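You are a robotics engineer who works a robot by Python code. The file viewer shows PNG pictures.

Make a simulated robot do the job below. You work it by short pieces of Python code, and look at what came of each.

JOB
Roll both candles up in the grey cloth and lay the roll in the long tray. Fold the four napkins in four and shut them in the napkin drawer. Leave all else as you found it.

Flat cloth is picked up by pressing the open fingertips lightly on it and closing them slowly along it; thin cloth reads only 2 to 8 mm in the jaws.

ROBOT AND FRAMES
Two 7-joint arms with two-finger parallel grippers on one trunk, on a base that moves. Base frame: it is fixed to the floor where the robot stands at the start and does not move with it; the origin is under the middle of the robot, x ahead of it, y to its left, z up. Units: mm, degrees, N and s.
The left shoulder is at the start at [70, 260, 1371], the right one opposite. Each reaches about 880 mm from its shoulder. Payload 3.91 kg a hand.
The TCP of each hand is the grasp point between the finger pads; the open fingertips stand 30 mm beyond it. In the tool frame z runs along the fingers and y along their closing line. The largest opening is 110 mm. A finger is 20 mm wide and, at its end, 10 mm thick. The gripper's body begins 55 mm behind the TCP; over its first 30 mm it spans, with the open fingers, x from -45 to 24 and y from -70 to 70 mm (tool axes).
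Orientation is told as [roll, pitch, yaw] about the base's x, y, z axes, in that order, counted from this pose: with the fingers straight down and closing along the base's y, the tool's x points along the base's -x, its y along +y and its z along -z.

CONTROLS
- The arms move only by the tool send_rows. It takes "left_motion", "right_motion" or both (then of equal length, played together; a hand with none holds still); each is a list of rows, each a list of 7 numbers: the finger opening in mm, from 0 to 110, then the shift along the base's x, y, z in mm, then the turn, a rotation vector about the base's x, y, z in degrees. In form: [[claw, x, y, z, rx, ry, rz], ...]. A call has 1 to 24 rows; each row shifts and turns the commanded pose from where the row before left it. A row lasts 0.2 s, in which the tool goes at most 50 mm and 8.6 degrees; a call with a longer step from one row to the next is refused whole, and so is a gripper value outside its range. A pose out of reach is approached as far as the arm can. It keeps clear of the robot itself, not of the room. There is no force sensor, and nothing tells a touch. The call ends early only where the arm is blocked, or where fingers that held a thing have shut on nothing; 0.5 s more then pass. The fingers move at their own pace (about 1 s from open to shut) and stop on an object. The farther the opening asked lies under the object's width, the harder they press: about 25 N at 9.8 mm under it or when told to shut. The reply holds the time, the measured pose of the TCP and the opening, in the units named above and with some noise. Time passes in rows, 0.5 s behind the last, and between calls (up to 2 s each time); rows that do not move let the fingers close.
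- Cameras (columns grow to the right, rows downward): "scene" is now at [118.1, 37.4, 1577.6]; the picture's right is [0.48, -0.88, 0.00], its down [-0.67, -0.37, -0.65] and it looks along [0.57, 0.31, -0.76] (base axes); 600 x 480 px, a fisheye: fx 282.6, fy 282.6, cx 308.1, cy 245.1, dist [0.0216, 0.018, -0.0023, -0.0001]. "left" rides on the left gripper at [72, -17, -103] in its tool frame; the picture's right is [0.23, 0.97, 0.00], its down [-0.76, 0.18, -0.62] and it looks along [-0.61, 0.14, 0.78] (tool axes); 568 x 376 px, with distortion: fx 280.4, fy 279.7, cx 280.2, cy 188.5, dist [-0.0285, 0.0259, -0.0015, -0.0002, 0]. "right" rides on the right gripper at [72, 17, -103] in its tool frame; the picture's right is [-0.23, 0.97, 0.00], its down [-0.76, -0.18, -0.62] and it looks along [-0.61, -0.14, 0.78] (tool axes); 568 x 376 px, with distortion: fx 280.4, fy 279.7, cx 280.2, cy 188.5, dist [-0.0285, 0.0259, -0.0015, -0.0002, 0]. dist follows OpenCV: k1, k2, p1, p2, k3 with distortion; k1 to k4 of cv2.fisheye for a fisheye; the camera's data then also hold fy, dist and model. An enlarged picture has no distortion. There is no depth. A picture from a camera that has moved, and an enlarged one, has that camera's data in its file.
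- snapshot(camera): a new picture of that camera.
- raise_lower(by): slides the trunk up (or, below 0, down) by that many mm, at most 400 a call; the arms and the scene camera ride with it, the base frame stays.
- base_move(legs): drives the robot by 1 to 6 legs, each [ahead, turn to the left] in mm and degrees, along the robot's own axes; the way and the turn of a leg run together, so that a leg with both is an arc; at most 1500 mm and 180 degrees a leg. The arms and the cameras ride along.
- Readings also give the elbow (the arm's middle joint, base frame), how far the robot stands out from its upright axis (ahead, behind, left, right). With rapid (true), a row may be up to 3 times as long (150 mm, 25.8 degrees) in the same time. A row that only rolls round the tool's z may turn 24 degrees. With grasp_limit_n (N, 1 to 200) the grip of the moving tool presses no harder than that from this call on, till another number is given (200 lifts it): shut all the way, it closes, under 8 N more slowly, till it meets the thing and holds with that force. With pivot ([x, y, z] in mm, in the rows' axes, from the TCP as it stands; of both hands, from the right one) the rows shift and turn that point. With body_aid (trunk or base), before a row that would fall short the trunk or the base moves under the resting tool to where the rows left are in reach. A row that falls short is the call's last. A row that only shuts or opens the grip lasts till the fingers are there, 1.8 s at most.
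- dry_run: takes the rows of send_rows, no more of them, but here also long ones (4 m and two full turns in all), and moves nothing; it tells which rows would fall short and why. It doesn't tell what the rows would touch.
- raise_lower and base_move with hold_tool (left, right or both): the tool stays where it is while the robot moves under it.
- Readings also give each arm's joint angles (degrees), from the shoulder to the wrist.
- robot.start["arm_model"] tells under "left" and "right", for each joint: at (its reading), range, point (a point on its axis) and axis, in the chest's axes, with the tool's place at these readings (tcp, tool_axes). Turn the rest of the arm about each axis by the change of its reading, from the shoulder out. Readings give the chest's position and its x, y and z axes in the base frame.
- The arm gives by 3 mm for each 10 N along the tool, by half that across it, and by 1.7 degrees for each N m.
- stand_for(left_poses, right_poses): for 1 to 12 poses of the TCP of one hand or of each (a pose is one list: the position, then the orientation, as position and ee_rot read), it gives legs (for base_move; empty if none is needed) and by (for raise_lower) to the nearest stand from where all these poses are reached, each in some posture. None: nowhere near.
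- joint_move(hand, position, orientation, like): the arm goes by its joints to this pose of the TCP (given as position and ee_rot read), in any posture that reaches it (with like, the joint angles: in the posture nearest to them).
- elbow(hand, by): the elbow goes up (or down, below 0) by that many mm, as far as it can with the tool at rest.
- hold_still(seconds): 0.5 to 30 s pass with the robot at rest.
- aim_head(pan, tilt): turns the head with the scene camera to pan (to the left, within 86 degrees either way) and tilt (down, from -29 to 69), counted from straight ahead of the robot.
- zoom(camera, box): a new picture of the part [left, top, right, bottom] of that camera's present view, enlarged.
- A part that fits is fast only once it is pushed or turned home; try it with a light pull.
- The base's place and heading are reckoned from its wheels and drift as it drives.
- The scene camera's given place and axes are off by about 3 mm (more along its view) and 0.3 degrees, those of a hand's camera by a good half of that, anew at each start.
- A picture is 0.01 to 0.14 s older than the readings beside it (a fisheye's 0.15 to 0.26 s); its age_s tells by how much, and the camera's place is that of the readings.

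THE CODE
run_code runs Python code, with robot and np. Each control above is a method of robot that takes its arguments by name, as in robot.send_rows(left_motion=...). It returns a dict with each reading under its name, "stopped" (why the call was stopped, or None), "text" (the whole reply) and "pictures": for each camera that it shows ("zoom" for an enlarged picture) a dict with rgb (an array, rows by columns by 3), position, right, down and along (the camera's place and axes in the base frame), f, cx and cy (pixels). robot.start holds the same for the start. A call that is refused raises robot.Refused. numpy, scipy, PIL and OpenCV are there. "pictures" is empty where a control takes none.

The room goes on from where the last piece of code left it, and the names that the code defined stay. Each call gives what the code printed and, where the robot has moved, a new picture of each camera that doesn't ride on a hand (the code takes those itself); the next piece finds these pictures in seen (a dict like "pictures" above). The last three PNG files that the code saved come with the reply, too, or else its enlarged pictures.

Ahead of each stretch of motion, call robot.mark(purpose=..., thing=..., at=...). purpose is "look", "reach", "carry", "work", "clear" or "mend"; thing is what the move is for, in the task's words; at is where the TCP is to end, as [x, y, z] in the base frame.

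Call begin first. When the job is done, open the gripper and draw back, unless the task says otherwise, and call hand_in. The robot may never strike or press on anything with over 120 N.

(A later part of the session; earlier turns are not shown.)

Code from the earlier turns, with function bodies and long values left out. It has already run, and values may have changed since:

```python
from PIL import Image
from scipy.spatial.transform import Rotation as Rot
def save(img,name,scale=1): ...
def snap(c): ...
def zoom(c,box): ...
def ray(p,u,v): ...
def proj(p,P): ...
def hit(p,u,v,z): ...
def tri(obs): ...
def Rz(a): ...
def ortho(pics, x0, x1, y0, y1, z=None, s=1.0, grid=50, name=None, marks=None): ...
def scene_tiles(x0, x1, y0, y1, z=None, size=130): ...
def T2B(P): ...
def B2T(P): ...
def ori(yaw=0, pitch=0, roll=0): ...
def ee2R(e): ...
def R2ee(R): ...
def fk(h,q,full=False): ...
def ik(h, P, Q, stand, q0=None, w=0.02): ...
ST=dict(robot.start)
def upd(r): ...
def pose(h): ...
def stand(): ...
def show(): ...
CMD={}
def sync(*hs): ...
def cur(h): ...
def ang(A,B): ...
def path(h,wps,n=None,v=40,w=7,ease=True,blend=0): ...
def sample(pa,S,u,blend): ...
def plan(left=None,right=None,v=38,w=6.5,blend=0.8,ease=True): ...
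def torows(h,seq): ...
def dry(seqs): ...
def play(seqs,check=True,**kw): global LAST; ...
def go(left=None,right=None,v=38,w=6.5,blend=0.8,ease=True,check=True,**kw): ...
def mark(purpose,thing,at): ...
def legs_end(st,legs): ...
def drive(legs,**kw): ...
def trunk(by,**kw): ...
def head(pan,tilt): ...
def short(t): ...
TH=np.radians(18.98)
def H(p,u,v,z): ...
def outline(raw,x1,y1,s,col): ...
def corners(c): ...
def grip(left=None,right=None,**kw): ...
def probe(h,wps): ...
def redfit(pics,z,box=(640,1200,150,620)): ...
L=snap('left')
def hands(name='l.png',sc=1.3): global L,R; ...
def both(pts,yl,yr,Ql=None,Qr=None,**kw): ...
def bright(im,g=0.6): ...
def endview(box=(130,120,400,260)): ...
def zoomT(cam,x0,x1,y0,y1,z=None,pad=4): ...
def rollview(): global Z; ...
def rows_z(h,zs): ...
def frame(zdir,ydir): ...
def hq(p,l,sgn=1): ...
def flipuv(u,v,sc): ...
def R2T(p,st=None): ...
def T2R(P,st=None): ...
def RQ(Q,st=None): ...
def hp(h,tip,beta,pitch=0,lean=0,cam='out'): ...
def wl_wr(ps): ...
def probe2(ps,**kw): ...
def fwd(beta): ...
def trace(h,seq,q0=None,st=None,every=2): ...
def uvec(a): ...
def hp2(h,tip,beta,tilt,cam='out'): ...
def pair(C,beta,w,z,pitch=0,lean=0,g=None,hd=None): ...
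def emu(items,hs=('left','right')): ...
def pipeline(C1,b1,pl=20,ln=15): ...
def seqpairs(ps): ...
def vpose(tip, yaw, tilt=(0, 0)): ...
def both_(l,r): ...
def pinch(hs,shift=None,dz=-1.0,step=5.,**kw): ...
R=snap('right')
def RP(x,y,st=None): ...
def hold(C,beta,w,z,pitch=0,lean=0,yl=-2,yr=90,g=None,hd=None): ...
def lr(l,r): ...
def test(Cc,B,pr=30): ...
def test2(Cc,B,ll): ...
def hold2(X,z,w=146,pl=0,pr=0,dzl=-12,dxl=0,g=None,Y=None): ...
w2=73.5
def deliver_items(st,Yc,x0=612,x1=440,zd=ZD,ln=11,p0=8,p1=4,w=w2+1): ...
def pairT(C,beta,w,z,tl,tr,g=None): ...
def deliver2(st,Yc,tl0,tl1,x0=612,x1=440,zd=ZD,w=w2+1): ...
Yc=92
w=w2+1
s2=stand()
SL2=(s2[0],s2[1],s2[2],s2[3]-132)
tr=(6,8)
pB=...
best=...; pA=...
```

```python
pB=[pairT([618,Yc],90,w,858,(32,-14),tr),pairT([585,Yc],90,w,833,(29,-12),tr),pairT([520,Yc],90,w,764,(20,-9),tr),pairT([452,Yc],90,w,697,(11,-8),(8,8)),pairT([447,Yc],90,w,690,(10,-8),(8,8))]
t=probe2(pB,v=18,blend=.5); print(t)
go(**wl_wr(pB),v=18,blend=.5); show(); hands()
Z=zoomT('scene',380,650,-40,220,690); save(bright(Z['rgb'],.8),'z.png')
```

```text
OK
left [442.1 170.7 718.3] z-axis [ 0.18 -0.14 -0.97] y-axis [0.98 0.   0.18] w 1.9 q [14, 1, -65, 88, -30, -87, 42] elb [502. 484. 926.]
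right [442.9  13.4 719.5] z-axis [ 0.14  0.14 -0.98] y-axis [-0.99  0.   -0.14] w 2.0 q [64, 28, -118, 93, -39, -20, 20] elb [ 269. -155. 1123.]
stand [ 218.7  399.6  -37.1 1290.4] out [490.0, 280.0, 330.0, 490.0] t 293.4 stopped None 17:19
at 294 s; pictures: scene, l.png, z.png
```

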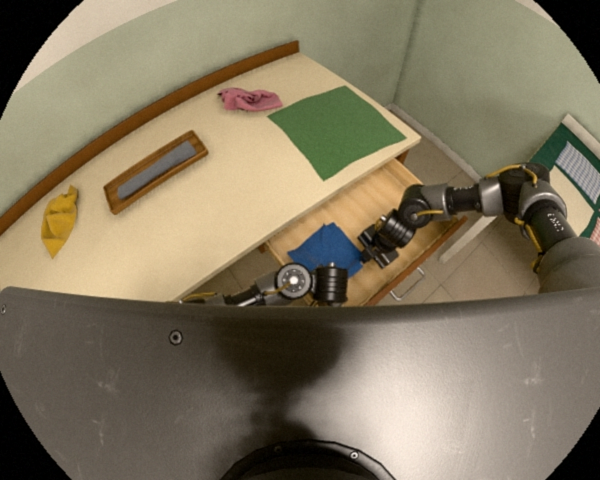

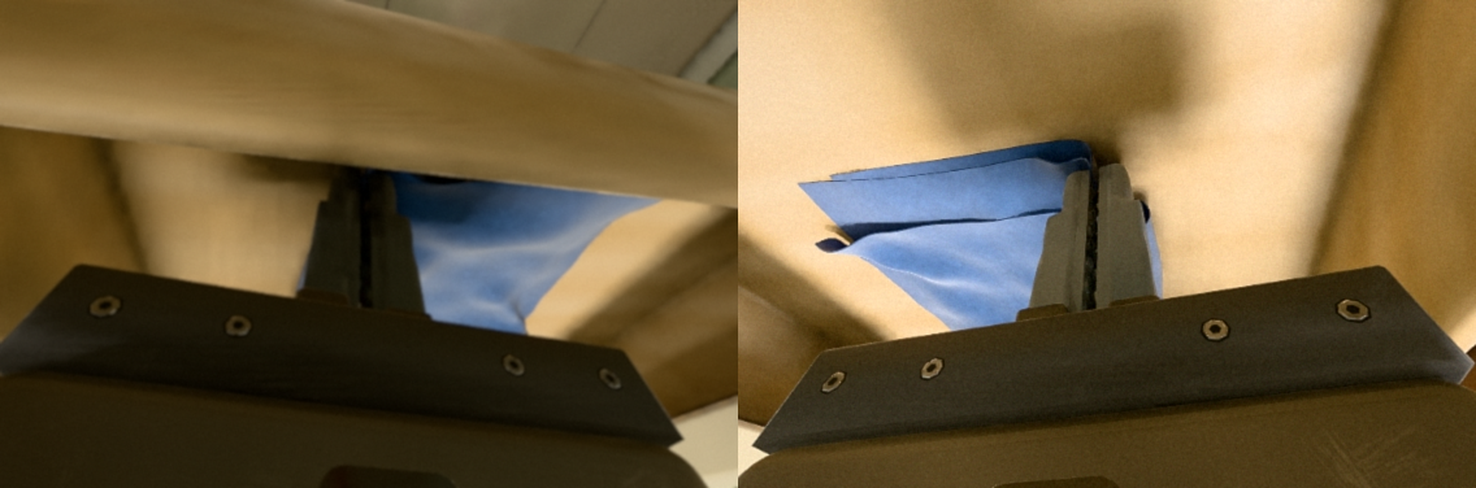

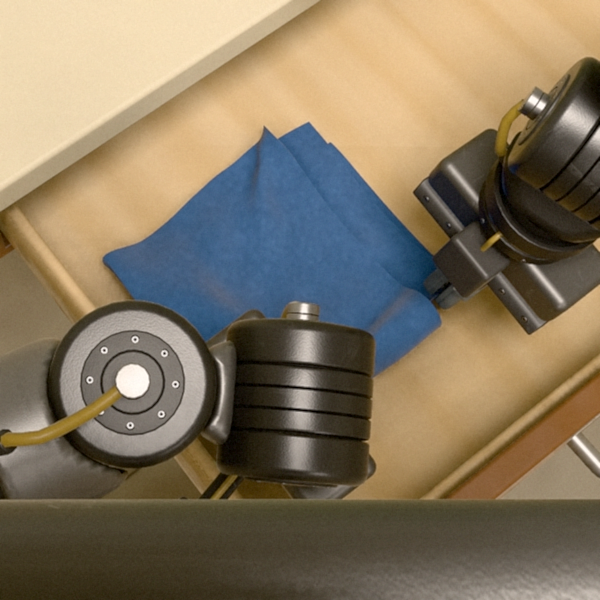

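```python
mark('clear','folded blue napkin',[440,10,880])
grip(left=22,right=22)
ps=[pairT([441,Yc],90,w+3,715,(10,-8),(8,8),g=24),pairT([445,Yc],90,w+6,790,(14,-8),(8,8),g=30)]
print(probe2(ps,v=22))
go(**wl_wr(ps),v=22); trunk(90); show(); hands()
Z=zoomT('scene',380,650,-40,220,690); ortho(Z,340,680,-80,260,z=682,s=2.4,name='a.png')
```

```text
OK
left [438.3 176.6 906.9] z-axis [ 0.24 -0.13 -0.96] y-axis [0.97 0.   0.24] w 30.9 q [8, -4, -55, 105, -34, -108, 34] elb [ 455.  486. 1010.]
right [441.4   6.9 908.7] z-axis [ 0.14  0.14 -0.98] y-axis [-0.99  0.   -0.14] w 29.0 q [74, 32, -115, 109, -50, -20, 32] elb [ 263. -186. 1279.]
stand [ 219.   399.1  -37.1 1380.7] out [500.0, 280.0, 320.0, 520.0] t 297.8 stopped None 17:20
at 298 s; pictures: scene, l.png, a.png
```

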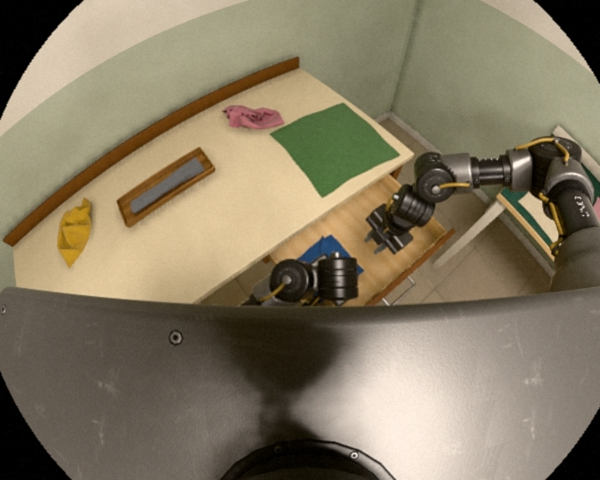

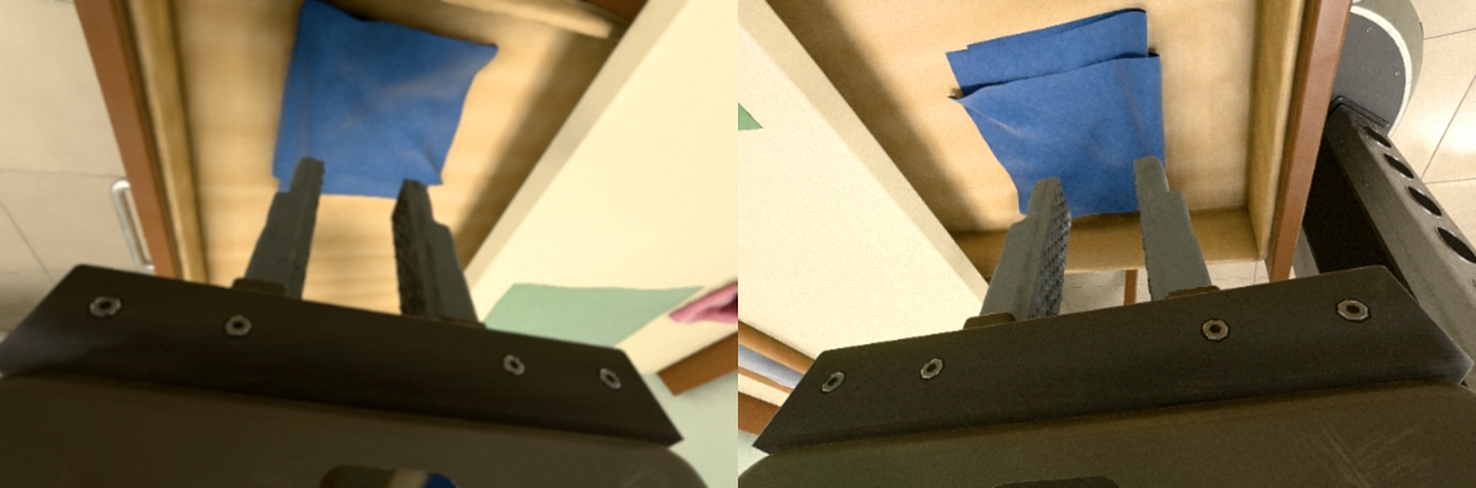

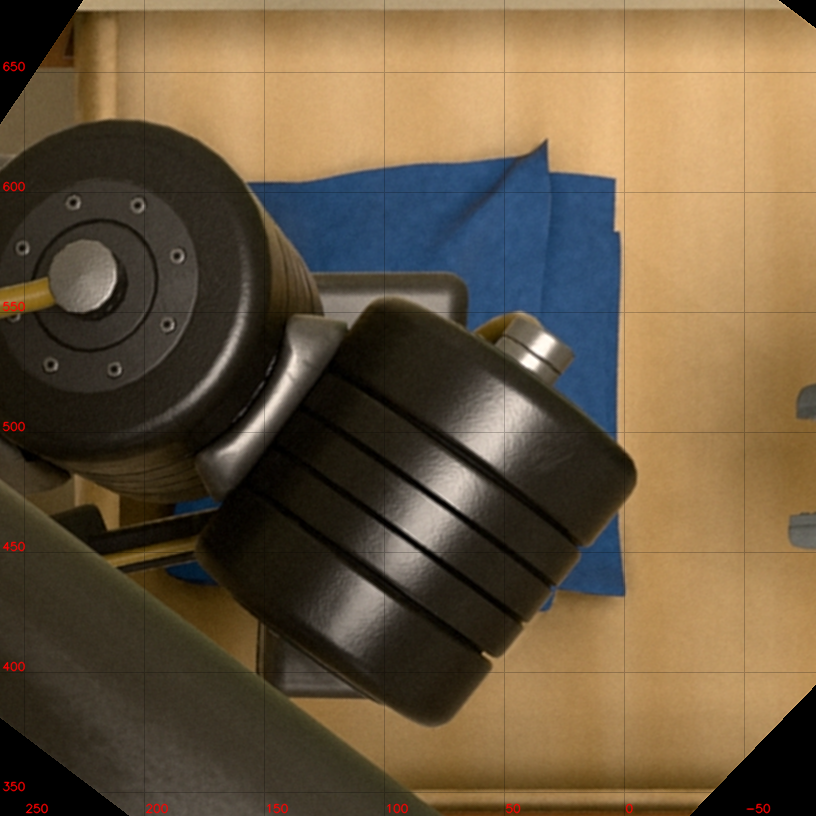

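```python
ortho(R,400,650,-30,220,z=681,s=3,grid=0,name='a.png'); ortho(L,400,650,-30,220,z=681,s=3,grid=0,name='b.png')
Zr=zoom('right',[140,0,340,130]); 
save(np.hstack([np.array(Image.open('b.png')),np.array(Image.open('a.png'))]),'a.png'); save(Zr['rgb'],'b.png',1.5)
SY=(430,620,12,1300)
tipY=np.array([1052,868,801.])
P,Q=vpose(tipY+[0,0,90],-70)
for q0 in ([73,2,-120,60,-54,11,5],[60,20,-100,60,-60,0,0],[40,0,-10,60,0,-90,-80]):
    for yaw in (-70,110):
        P,Q=vpose(tipY,yaw); q,e=ik('left',P,Q,SY,q0); print(yaw,q.round(),round(e,1),fk('left',q,True)[2][3].round())
```

```text
-70 [  74.  -12. -145.   19.  -50.   39.   62.] 4.2 [ 416.  162. -122.]
110 [  75.  -12. -145.   19.  -50.   39. -118.] 4.3 [ 416.  162. -122.]
-70 [  74.  -12. -145.   19.  -50.   39.   62.] 4.2 [ 416.  162. -122.]
110 [  75.  -12. -145.   19.  -50.   39. -118.] 4.3 [ 416.  162. -122.]
-70 [ 47. -11. -10.  39.   5. -87. -72.] 0.0 [ 361.  184. -232.]
110 [  75.  -12. -145.   19.  -50.   39. -118.] 4.3 [ 416.  162. -122.]
at 298 s; pictures: a.png, b.png
```

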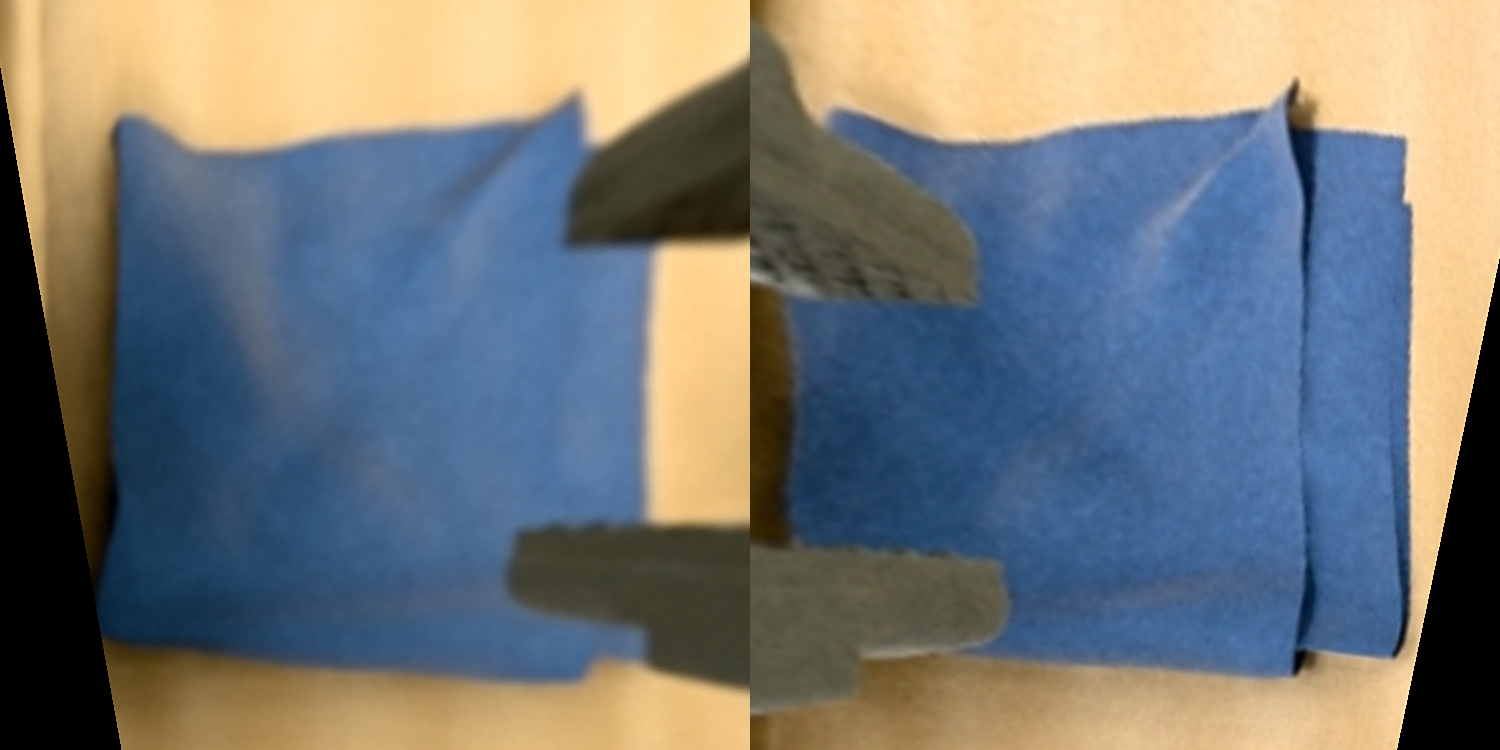

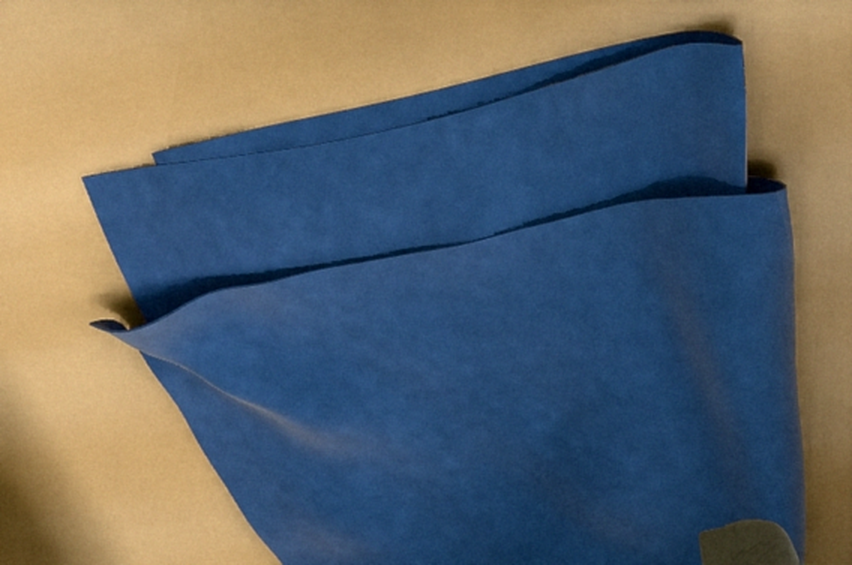

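```python
def jmove(h,P,Q,like=None):
    kw={} if like is None else {'like':[float(x) for x in like]}
    r=upd(robot.joint_move(hand=h,position=[float(x) for x in T2B(P)],orientation=[float(x) for x in R2ee(Rz(TH)@Q)],**kw))
    g=CMD[h][2]; sync(h); CMD[h][2]=g
    if r['stopped']: print('STOPPED',r['stopped'])
    return r
mark('reach','yellow napkin, near corner',[1052,868,831])
go(right=[(R2T([430,-300,930]),RQ(ori(100)),36)],v=35)
PL=R2T([570,215,935]); QL=RQ(ori(-75))
q,e=ik('left',PL,QL,stand(),[73,2,-120,60,-54,11,60]); print(q.round(),e)
jmove('left',PL,QL,q); show()
```

```text
[  83.   20. -118.   74.  -59.    2.   72.] 0.005526865598467051
left [803.1 227.5 935. ] z-axis [-0.  0. -1.] y-axis [ 0.93 -0.38 -0.  ] w 30.9 q [82, 20, -115, 74, -61, 0, 70] elb [ 781.  432. 1315.]
right [380.2 -99.5 930.7] z-axis [ 0. -0. -1.] y-axis [-0.89  0.46 -0.  ] w 36.0 q [80, 42, -116, 108, -60, -17, 53] elb [ 210. -212. 1314.]
stand [ 218.7  399.3  -37.1 1380.8] out [630.0, 280.0, 450.0, 570.0] t 302.9 stopped None 17:21
at 303 s; pictures: scene
```

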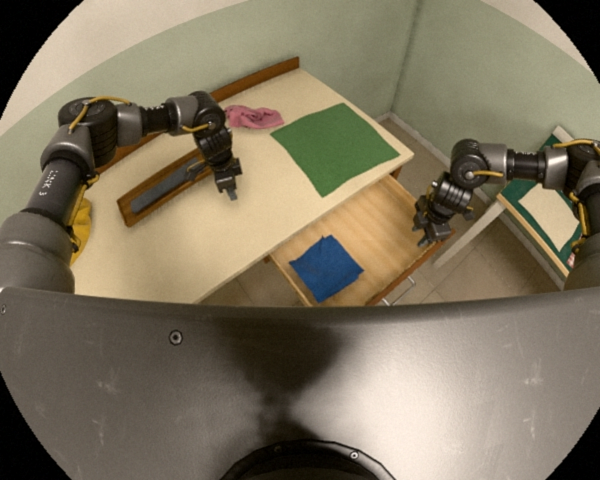

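```python
Z=zoomT('scene',380,650,-40,220,690); ortho(Z,380,680,-50,250,z=682,s=2.4,name='b.png')
def goto(x,y,hd,back=False):
    s=stand(); d=np.array([x-s[0],y-s[1]]); a=np.degrees(np.arctan2(d[1],d[0])); L_=np.linalg.norm(d)
    if back: a=(a+360)%360-180; L_=-L_
    legs=[[0,a-s[2]],[L_,0],[0,hd-a]]; legs=[l for l in legs if abs(l[0])>1 or abs(l[1])>.5]
    return drive(legs)
goto(425,620,5); head(12,55); show()
T4=scene_tiles(640,1320,560,1000); ortho(T4,600,1400,380,1200,s=1.2,name='a.png'); hands()
```

```text
left [967.9 888.7 935.1] z-axis [-0.  0. -1.] y-axis [ 0.94  0.35 -0.  ] w 30.9 q [82, 20, -115, 74, -61, 0, 70] elb [ 813. 1024. 1314.]
right [876.3 363.1 930.6] z-axis [ 0. -0. -1.] y-axis [-0.96 -0.27 -0.  ] w 36.0 q [80, 42, -116, 108, -60, -17, 54] elb [ 829.  166. 1314.]
stand [ 420.5  620.9    5.2 1380.8] out [630.0, 280.0, 450.0, 570.0] t 311.8 stopped None 17:21
at 312 s; pictures: scene, b.png, a.png, l.png
```

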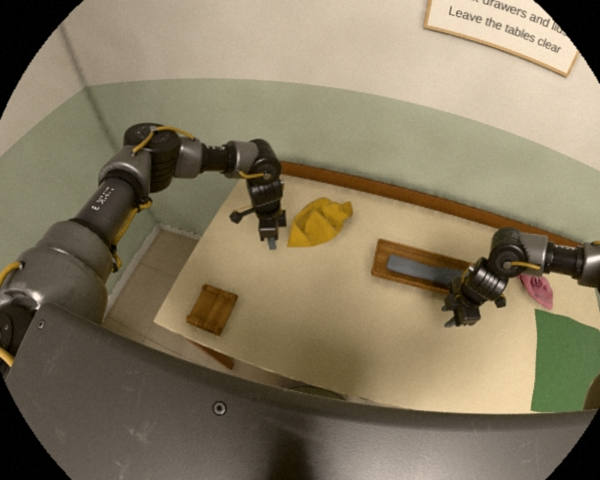

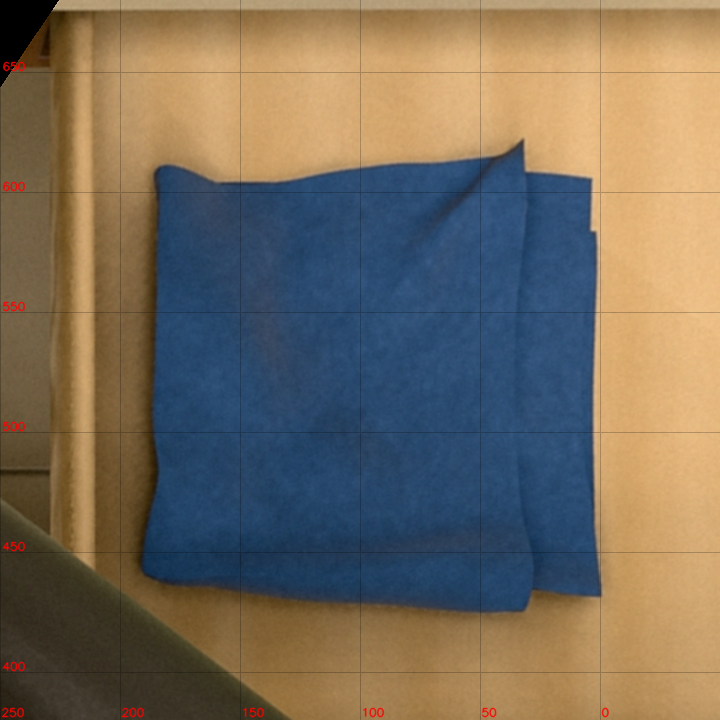

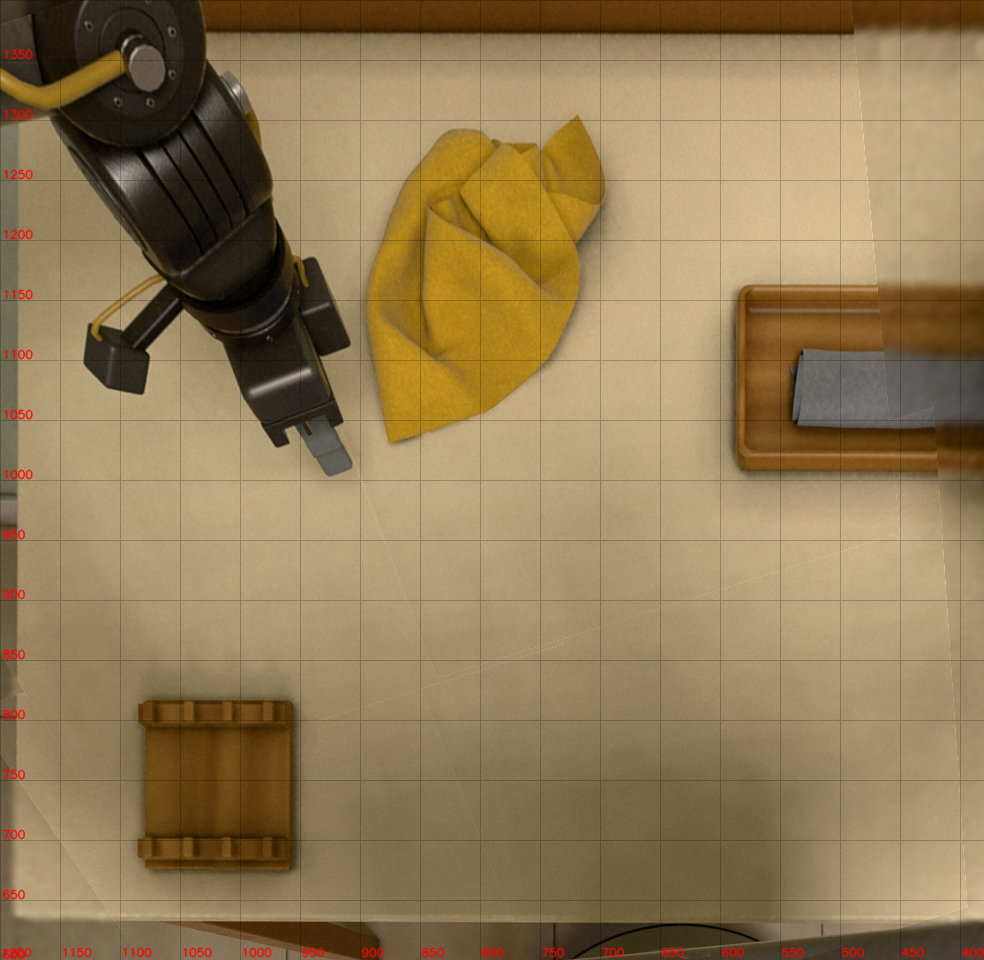

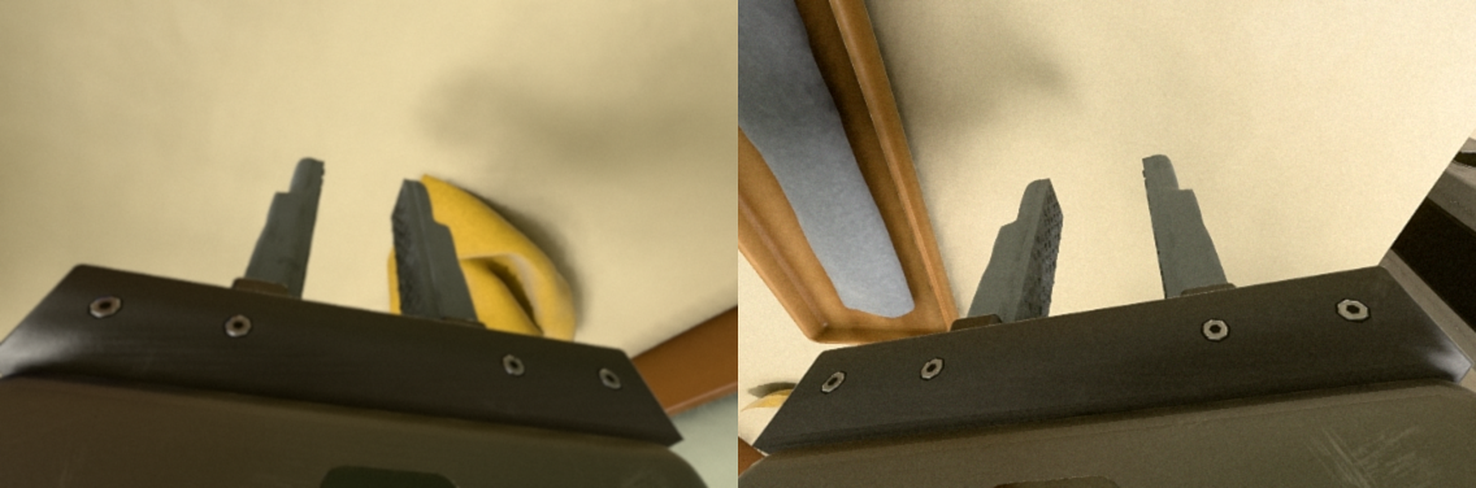

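```python
trunk(-55)
e1=uvec(-70); n1=uvec(20); Y1=np.array([1031,876.])
tip=Y1+18*e1+24*n1; print(tip)
w=[vpose([tip[0],tip[1],838],-70)+(36,)]
print(probe('left',w+[vpose([tip[0],tip[1],798],-70)]))
go(left=w,v=25); L=snap('left'); save(L['rgb'],'l.png',1.5); ortho(L,1000,1150,780,930,s=4,grid=10,name='a.png'); show()
```

```text
[1059.71  867.29]
OK
left [1060.3  867.6  868.5] z-axis [-0. -0. -1.] y-axis [ 0.94  0.34 -0.  ] w 34.9 q [76, -3, -128, 24, -60, 27, 52] elb [ 830.  879. 1219.]
right [876.8 363.7 876.3] z-axis [ 0. -0. -1.] y-axis [-0.96 -0.27 -0.  ] w 36.0 q [80, 42, -117, 108, -60, -17, 54] elb [ 829.  166. 1260.]
stand [ 420.5  621.7    5.2 1325.4] out [720.0, 280.0, 330.0, 570.0] t 314.9 stopped None 17:21
at 315 s; pictures: scene, l.png, a.png
```

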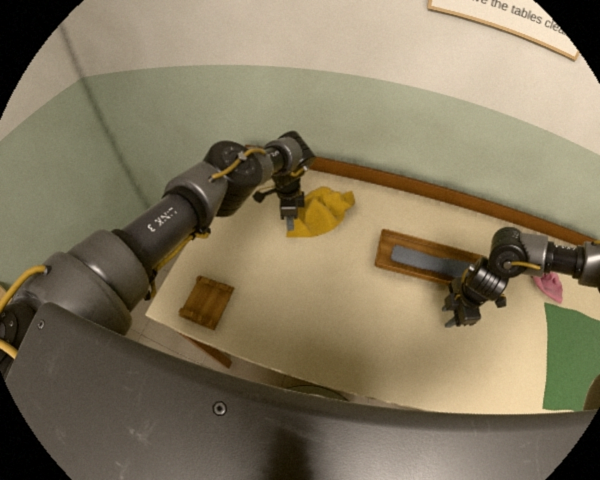

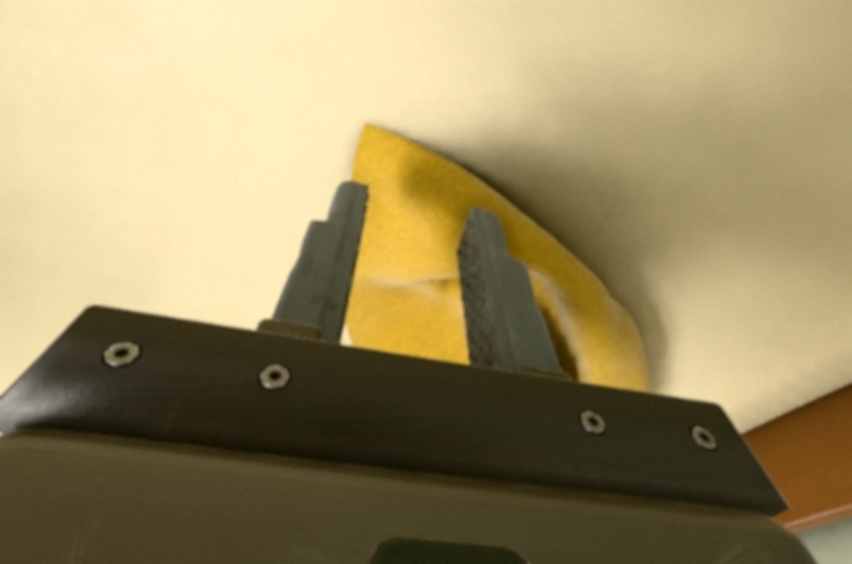

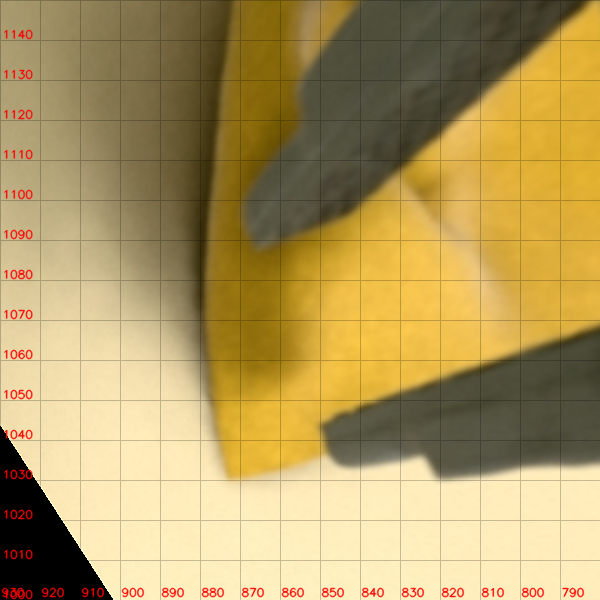

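```python
tip=np.array([1030,873.])+20*e1+24*n1
go(left=[vpose([tip[0],tip[1],812],-70),vpose([tip[0],tip[1],799.8],-70)],v=11)
mark('work','pinch the yellow napkin corner',cur('left')[0])
ok=pinch(['left'])
if ok:
    play({'left':[vpose([tip[0],tip[1],z],-70)+(0,) for z in (801,802,803)]+[vpose([tip[0]-8,tip[1],820],-70)+(0,)]})
    print(ST['left_gripper_width'])
save(snap('left')['rgb'],'l.png',1.3)
```

```text
left off by [-0.  -0.4  3.1]
{'left': (3.1, [-0.0, -0.4, 3.1])}
1.9
at 325 s; pictures: scene, l.png
```

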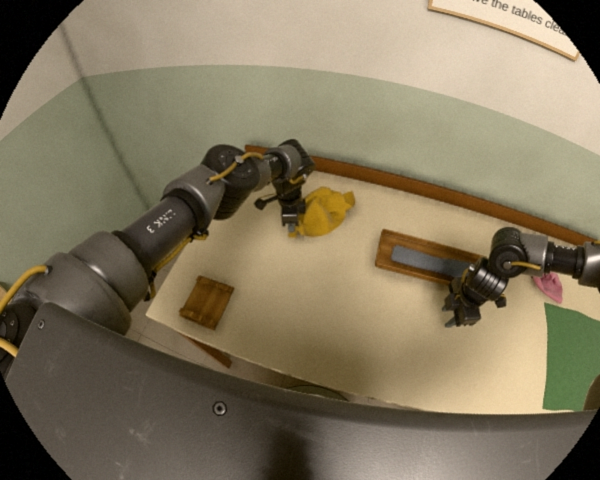

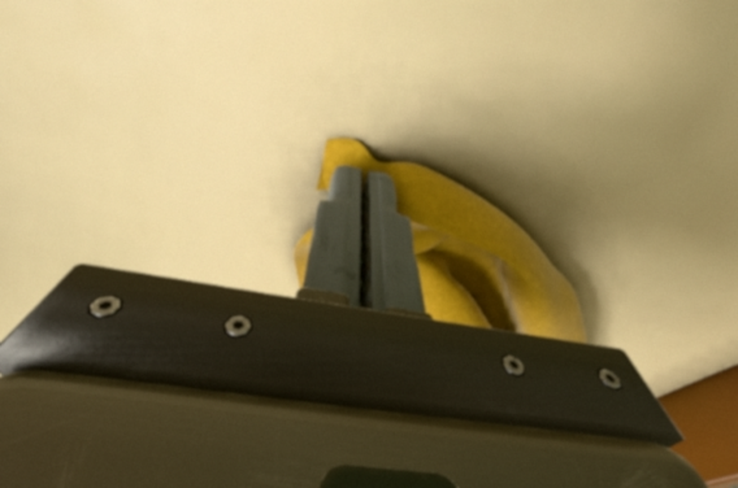

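```python
w1=[vpose([960,850,930],-70,(5,-5))]
go(left=w1,v=30); trunk(100)
for tl in ((15,-35),(30,-35),(45,-20)):
    w2_=[vpose([900,800,1150],-75,np.array(tl)*.6),vpose([880,770,1290],-80,tl)]; t=probe('left',w2_); print(tl,t)
    if t=='OK': break
mark('work','hang the yellow napkin from one corner',w2_[-1][0])
go(left=w2_,v=32); head(12,52); show()
Z=zoomT('scene',760,1000,650,900,1050,pad=50); save(Z['rgb'],'z.png',1.3); hands()
```

```text
(15, -35) OK
left [ 872.1  786.8 1315. ] z-axis [ 0.25 -0.57 -0.78] y-axis [0.96 0.22 0.14] w 1.9 q [103, 45, -85, 128, -58, 6, 95] elb [ 723. 1157. 1491.]
right [876.4 362.9 975.6] z-axis [ 0. -0. -1.] y-axis [-0.96 -0.27 -0.  ] w 36.0 q [80, 42, -116, 108, -61, -17, 54] elb [ 829.  165. 1358.]
stand [ 420.5  620.8    5.2 1424.5] out [510.0, 280.0, 570.0, 570.0] t 332.7 stopped None 17:23
at 334 s; pictures: scene, z.png, l.png
```

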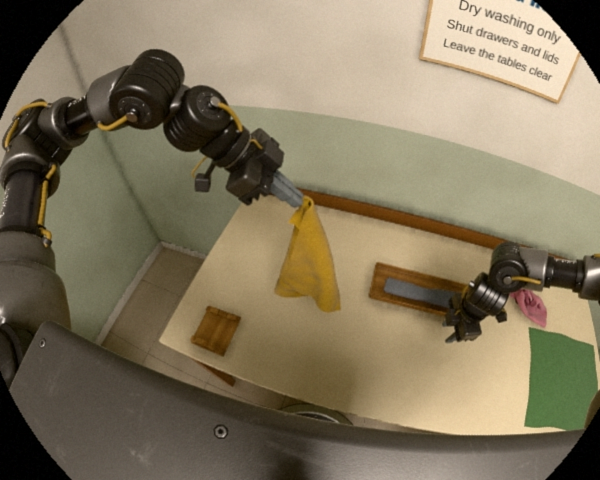

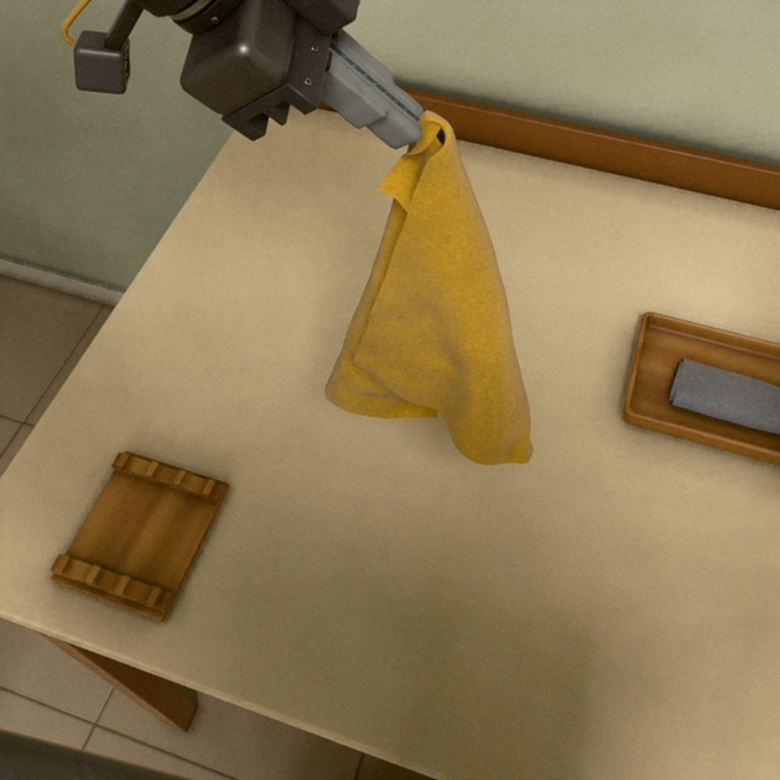

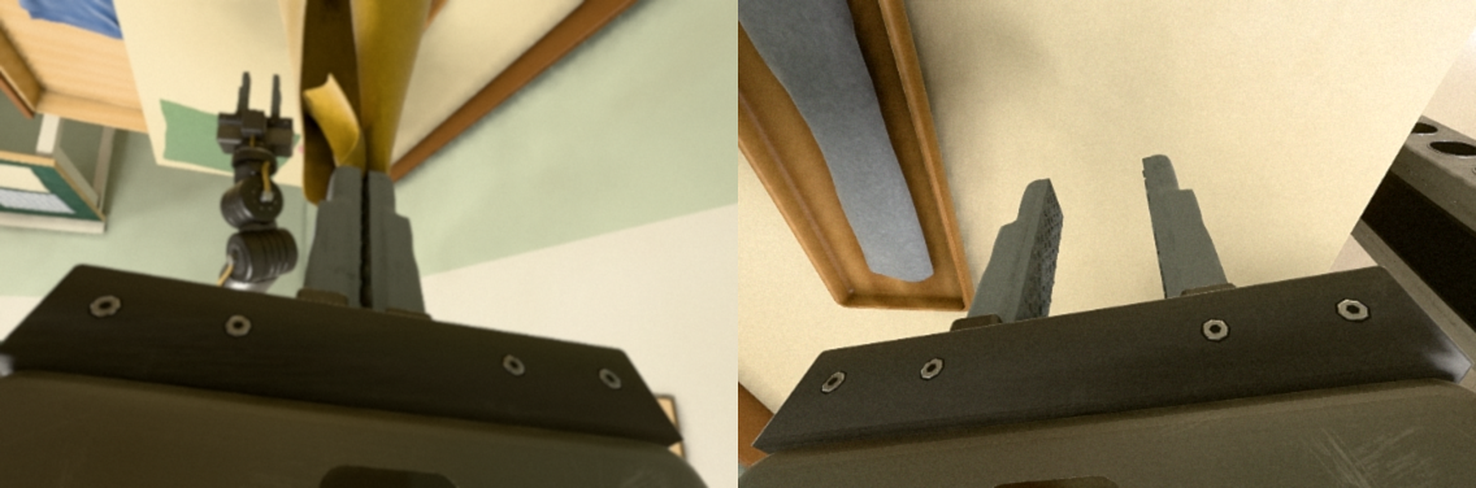

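```python
mark('reach','second corner of the yellow napkin',[860,520,985])
w=[vpose([860,545,965],95,(0,52))+(40,)]
print(probe('right',w)); go(right=w,v=30); show()
R=snap('right'); save(R['rgb'][::-1,::-1],'l.png',1.7)
Z=zoom('scene',[265,250,350,320]); save(Z['rgb'],'z.png',1.3)
```

```text
OK
left [ 872.3  787.  1315. ] z-axis [ 0.25 -0.57 -0.78] y-axis [0.96 0.22 0.14] w 1.9 q [103, 45, -85, 128, -58, 6, 95] elb [ 724. 1158. 1492.]
right [859.9 521.1 984.7] z-axis [-0.    0.79 -0.62] y-axis [-1.   -0.06 -0.07] w 39.0 q [58, 48, -101, 104, -18, 5, 41] elb [ 769.  132. 1273.]
stand [ 420.6  620.9    5.2 1426.2] out [510.0, 280.0, 570.0, 590.0] t 336.4 stopped None 17:23
at 337 s; pictures: scene, l.png, z.png
```

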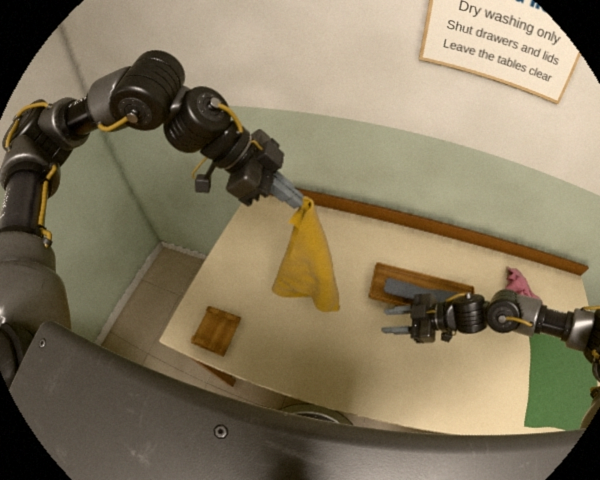

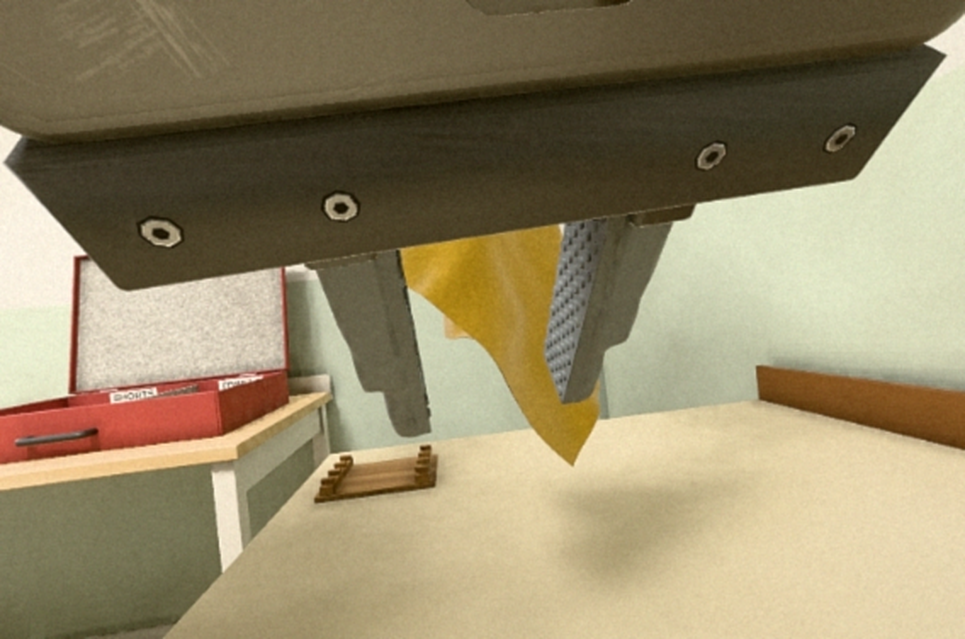

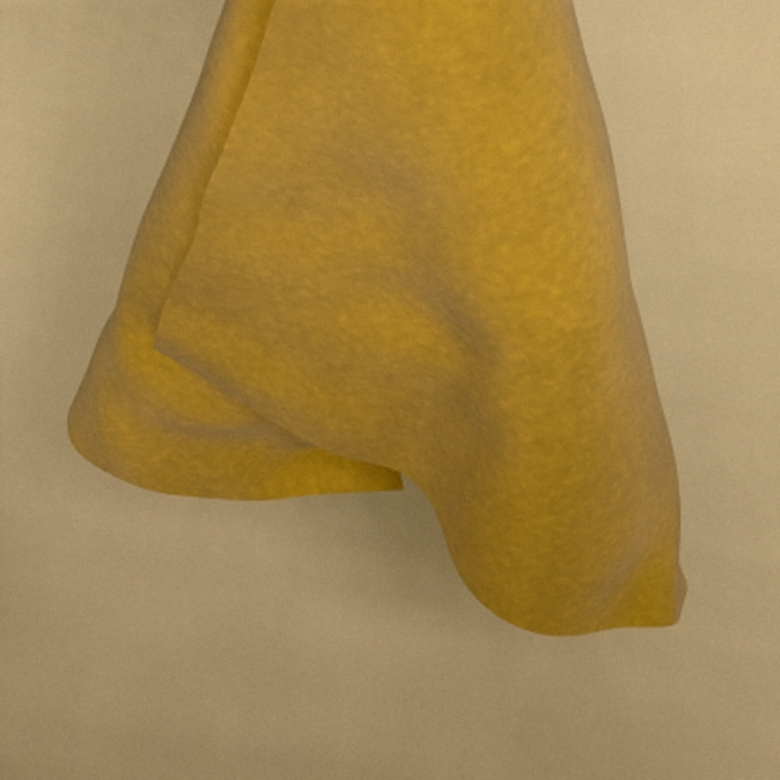

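```python
Pl,Ql,_=cur('left'); tipL=Pl+30*Ql[:,2]
def yawed(a,tip,extra=0):
    Q=Rz(np.radians(a))@Ql; return np.array(tip,float)-30*Q[:,2],Q
for a,tp in ((100,[930,700,1300]),(90,[930,720,1300]),(80,[930,740,1300])):
    wl=[yawed(a/2,(tipL+np.array(tp))/2),yawed(a,tp)]; t=probe('left',wl); print(a,t)
    if t=='OK': break
def zq(hdg,down,roll=0):
    # fingers along compass heading hdg, 'down' degrees below level; closing line level; camera underneath for roll=0, on top for 180
    z=np.r_[uvec(hdg)*np.cos(np.radians(down)),-np.sin(np.radians(down))]
    Q=frame(z,np.r_[uvec(hdg+90),0]); return Q@Rz(np.radians(roll))
for hdg,dn in ((35,30),(45,35)):
    Q=zq(hdg,dn); wr=[(np.array([800,520,1010.]),Q,40)]; print(Q[:,0].round(2),probe('right',wr))
```

```text
100 [ 889.  737. 1319.] d would fall short: row 9, 10, 11, 12, 13, 14, 15, 16, 17 (row 9: joint 7 at its end (1 is at the shoulder); short by 3.0 mm and 3.0 degrees; another posture of the arm reaches the last pose
90 [ 893.  743. 1320.] left hand would fall short: row 9, 10, 11, 12, 13, 14, 15 (row 9: joint 7 at its end (1 is at the shoulder); short by 3.0 mm and 3.0 degrees; another posture of the arm reaches the last pose
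80 [ 899.  751. 1321.] left hand would fall short: row 10, 11, 12, 13, 14 (row 10: joint 7 at its end (1 is at the shoulder); short by 5.0 mm and 6.0 degrees; another posture of the arm reaches the last pose
[-0.41 -0.29 -0.87] OK
[-0.41 -0.41 -0.82] OK
at 337 s; pictures: scene
```

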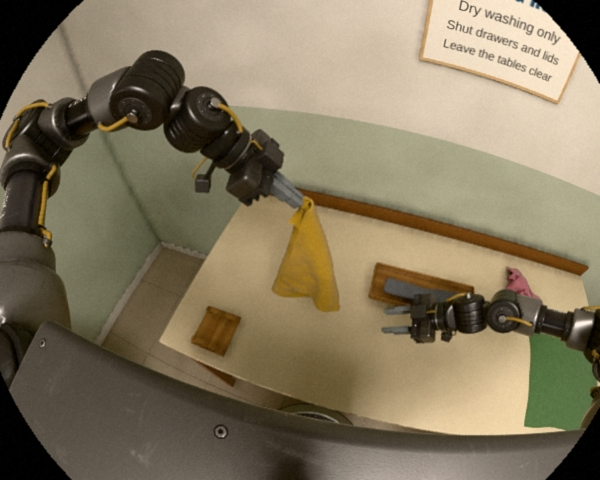

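```python
def yawed2(a,tip,extra):
    Qx=Ql@Rot.from_euler('y',extra,degrees=True).as_matrix()
    Q=Rz(np.radians(a))@Qx; return np.array(tip,float)-30*Q[:,2],Q
print(yawed2(0,tipL,-20)[1][:,2],yawed2(0,tipL,20)[1][:,2])
for ex in (-20,-30,-40):
    for a,tp in ((100,[950,700,1300]),(85,[950,720,1300])):
        wl=[yawed2(a/3,tipL+(np.array(tp)-tipL)/3,ex*.8),yawed2(a,tp,ex)]; print(ex,a,probe('left',wl)[:150])
```

```text
[ 0.26 -0.8  -0.53] [ 0.2  -0.26 -0.95]
-20 100 [ 901.  734. 1313.]  short: row 10, 11, 12, 13, 14, 15, 16, 17 (row 10: joint 3, 7 at its end (1 is at the shoulder); short by 9.0 mm and 7.0 degrees;
-20 85 [ 906.  742. 1314.] eft hand would fall short: row 10, 11, 12, 13, 14, 15 (row 10: joint 3, 7 at its end (1 is at the shoulder); short by 5.0 mm and 4
-30 100 [ 900.  733. 1309.] ort: row 11, 12, 13, 14, 15, 16, 17, 18 (row 11: joint 3, 4, 7 at its end (1 is at the shoulder); short by 8.0 mm and 6.0 degrees;
-30 85 [ 903.  744. 1309.]  fall short: row 10, 11, 12, 13, 14, 15 (row 10: joint 3, 4, 7 at its end (1 is at the shoulder); short by 3.0 mm and 2.0 degrees;
-40 100 [ 889.  751. 1304.] t hand would fall short: row 9, 15, 16, 17, 18 (row 9: joint 4 at its end (1 is at the shoulder); short by 4.0 mm and 3.0 degrees;
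-40 85 [ 921.  715. 1307.] left hand would fall short: row 16 (row 16: joint 3, 6 at its end (1 is at the shoulder); short by 4.0 mm and 3.0 degrees; the las
at 337 s; pictures: scene
```

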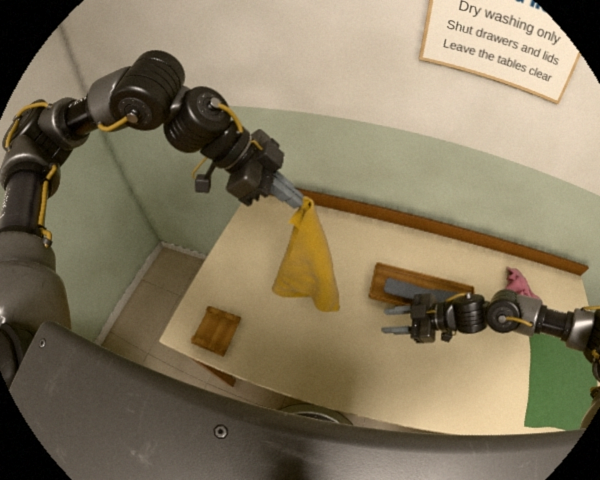

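```python
print('Y3 ray',[H(R,*flipuv(574,465,1.7),z).round() for z in (815,825,835)])
for s_,e_,a in (([735,760,1285],[975,640,985],-15),([760,780,1285],[985,650,990],-20)):
    s_=np.array(s_,float); e_=np.array(e_,float)
    Qe=vpose(e_,-80+a,(8,-25))
    wl=[yawed(a,s_),yawed(a,s_+(e_-s_)*.4),Qe]
    print(probe('left',wl))
    it=[(stand(),{'left':x+(0,),'right':(np.array([800,420,930.]),ori(110),40)}) for x in wl]+[(stand(),{'left':Qe+(0,),'right':vpose([840,720,800],-10+180)+(40,)})]
    print(emu(it))
```

```text
Y3 ray [array([973., 925., 815.]), array([966., 894., 825.]), array([959., 864., 835.])]
[ 751.  779. 1307.] left hand would fall short: row 4 (row 4: joint 4 at its end (1 is at the shoulder); short by 20.0 mm and 2.0 degrees; another posture of the arm reaches the last pose
left hand would fall short: row 1 (row 1: joint 4 at its end (1 is at the shoulder); short by 39.0 mm and 4.0 degrees; another posture of the arm reaches the last pose
OK
every row is in reach
at 337 s; pictures: scene
```

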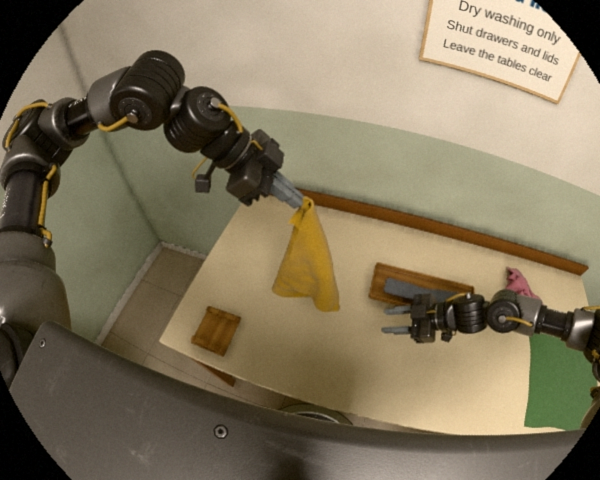

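```python
s_=np.array([762,825,1275.]); e_=np.array([1005,665,1030.])
wl=[yawed(-20,s_),yawed(-20,[840,775,1225]),vpose(e_,-100,(8,-25))]
wr=[vpose([830,470,900],120,(0,20))+(38,)]*1
print(probe('left',wl),probe('right',wr))
mark('work','lay the yellow napkin down, corner up',wl[-1][0])
go(left=wl[:1],right=wr,v=28)
go(left=wl[1:],v=26); show()
Z=zoomT('scene',720,1050,580,900,830,pad=10); save(Z['rgb'],'z.png',1.4); hands()
```

```text
OK OK
left [1001.2  677.6 1058.6] z-axis [ 0.13 -0.43 -0.89] y-axis [ 0.97 -0.13  0.2 ] w 1.9 q [80, 12, -100, 77, -51, 0, 47] elb [ 828.  972. 1357.]
right [829.5 459.6 929.8] z-axis [-0.    0.34 -0.94] y-axis [-0.87 -0.47 -0.17] w 39.0 q [67, 42, -113, 109, -38, -19, 30] elb [ 807.  164. 1298.]
stand [ 420.3  621.     5.2 1426.3] out [640.0, 280.0, 380.0, 570.0] t 342.6 stopped None 17:26
at 343 s; pictures: scene, z.png, l.png
```

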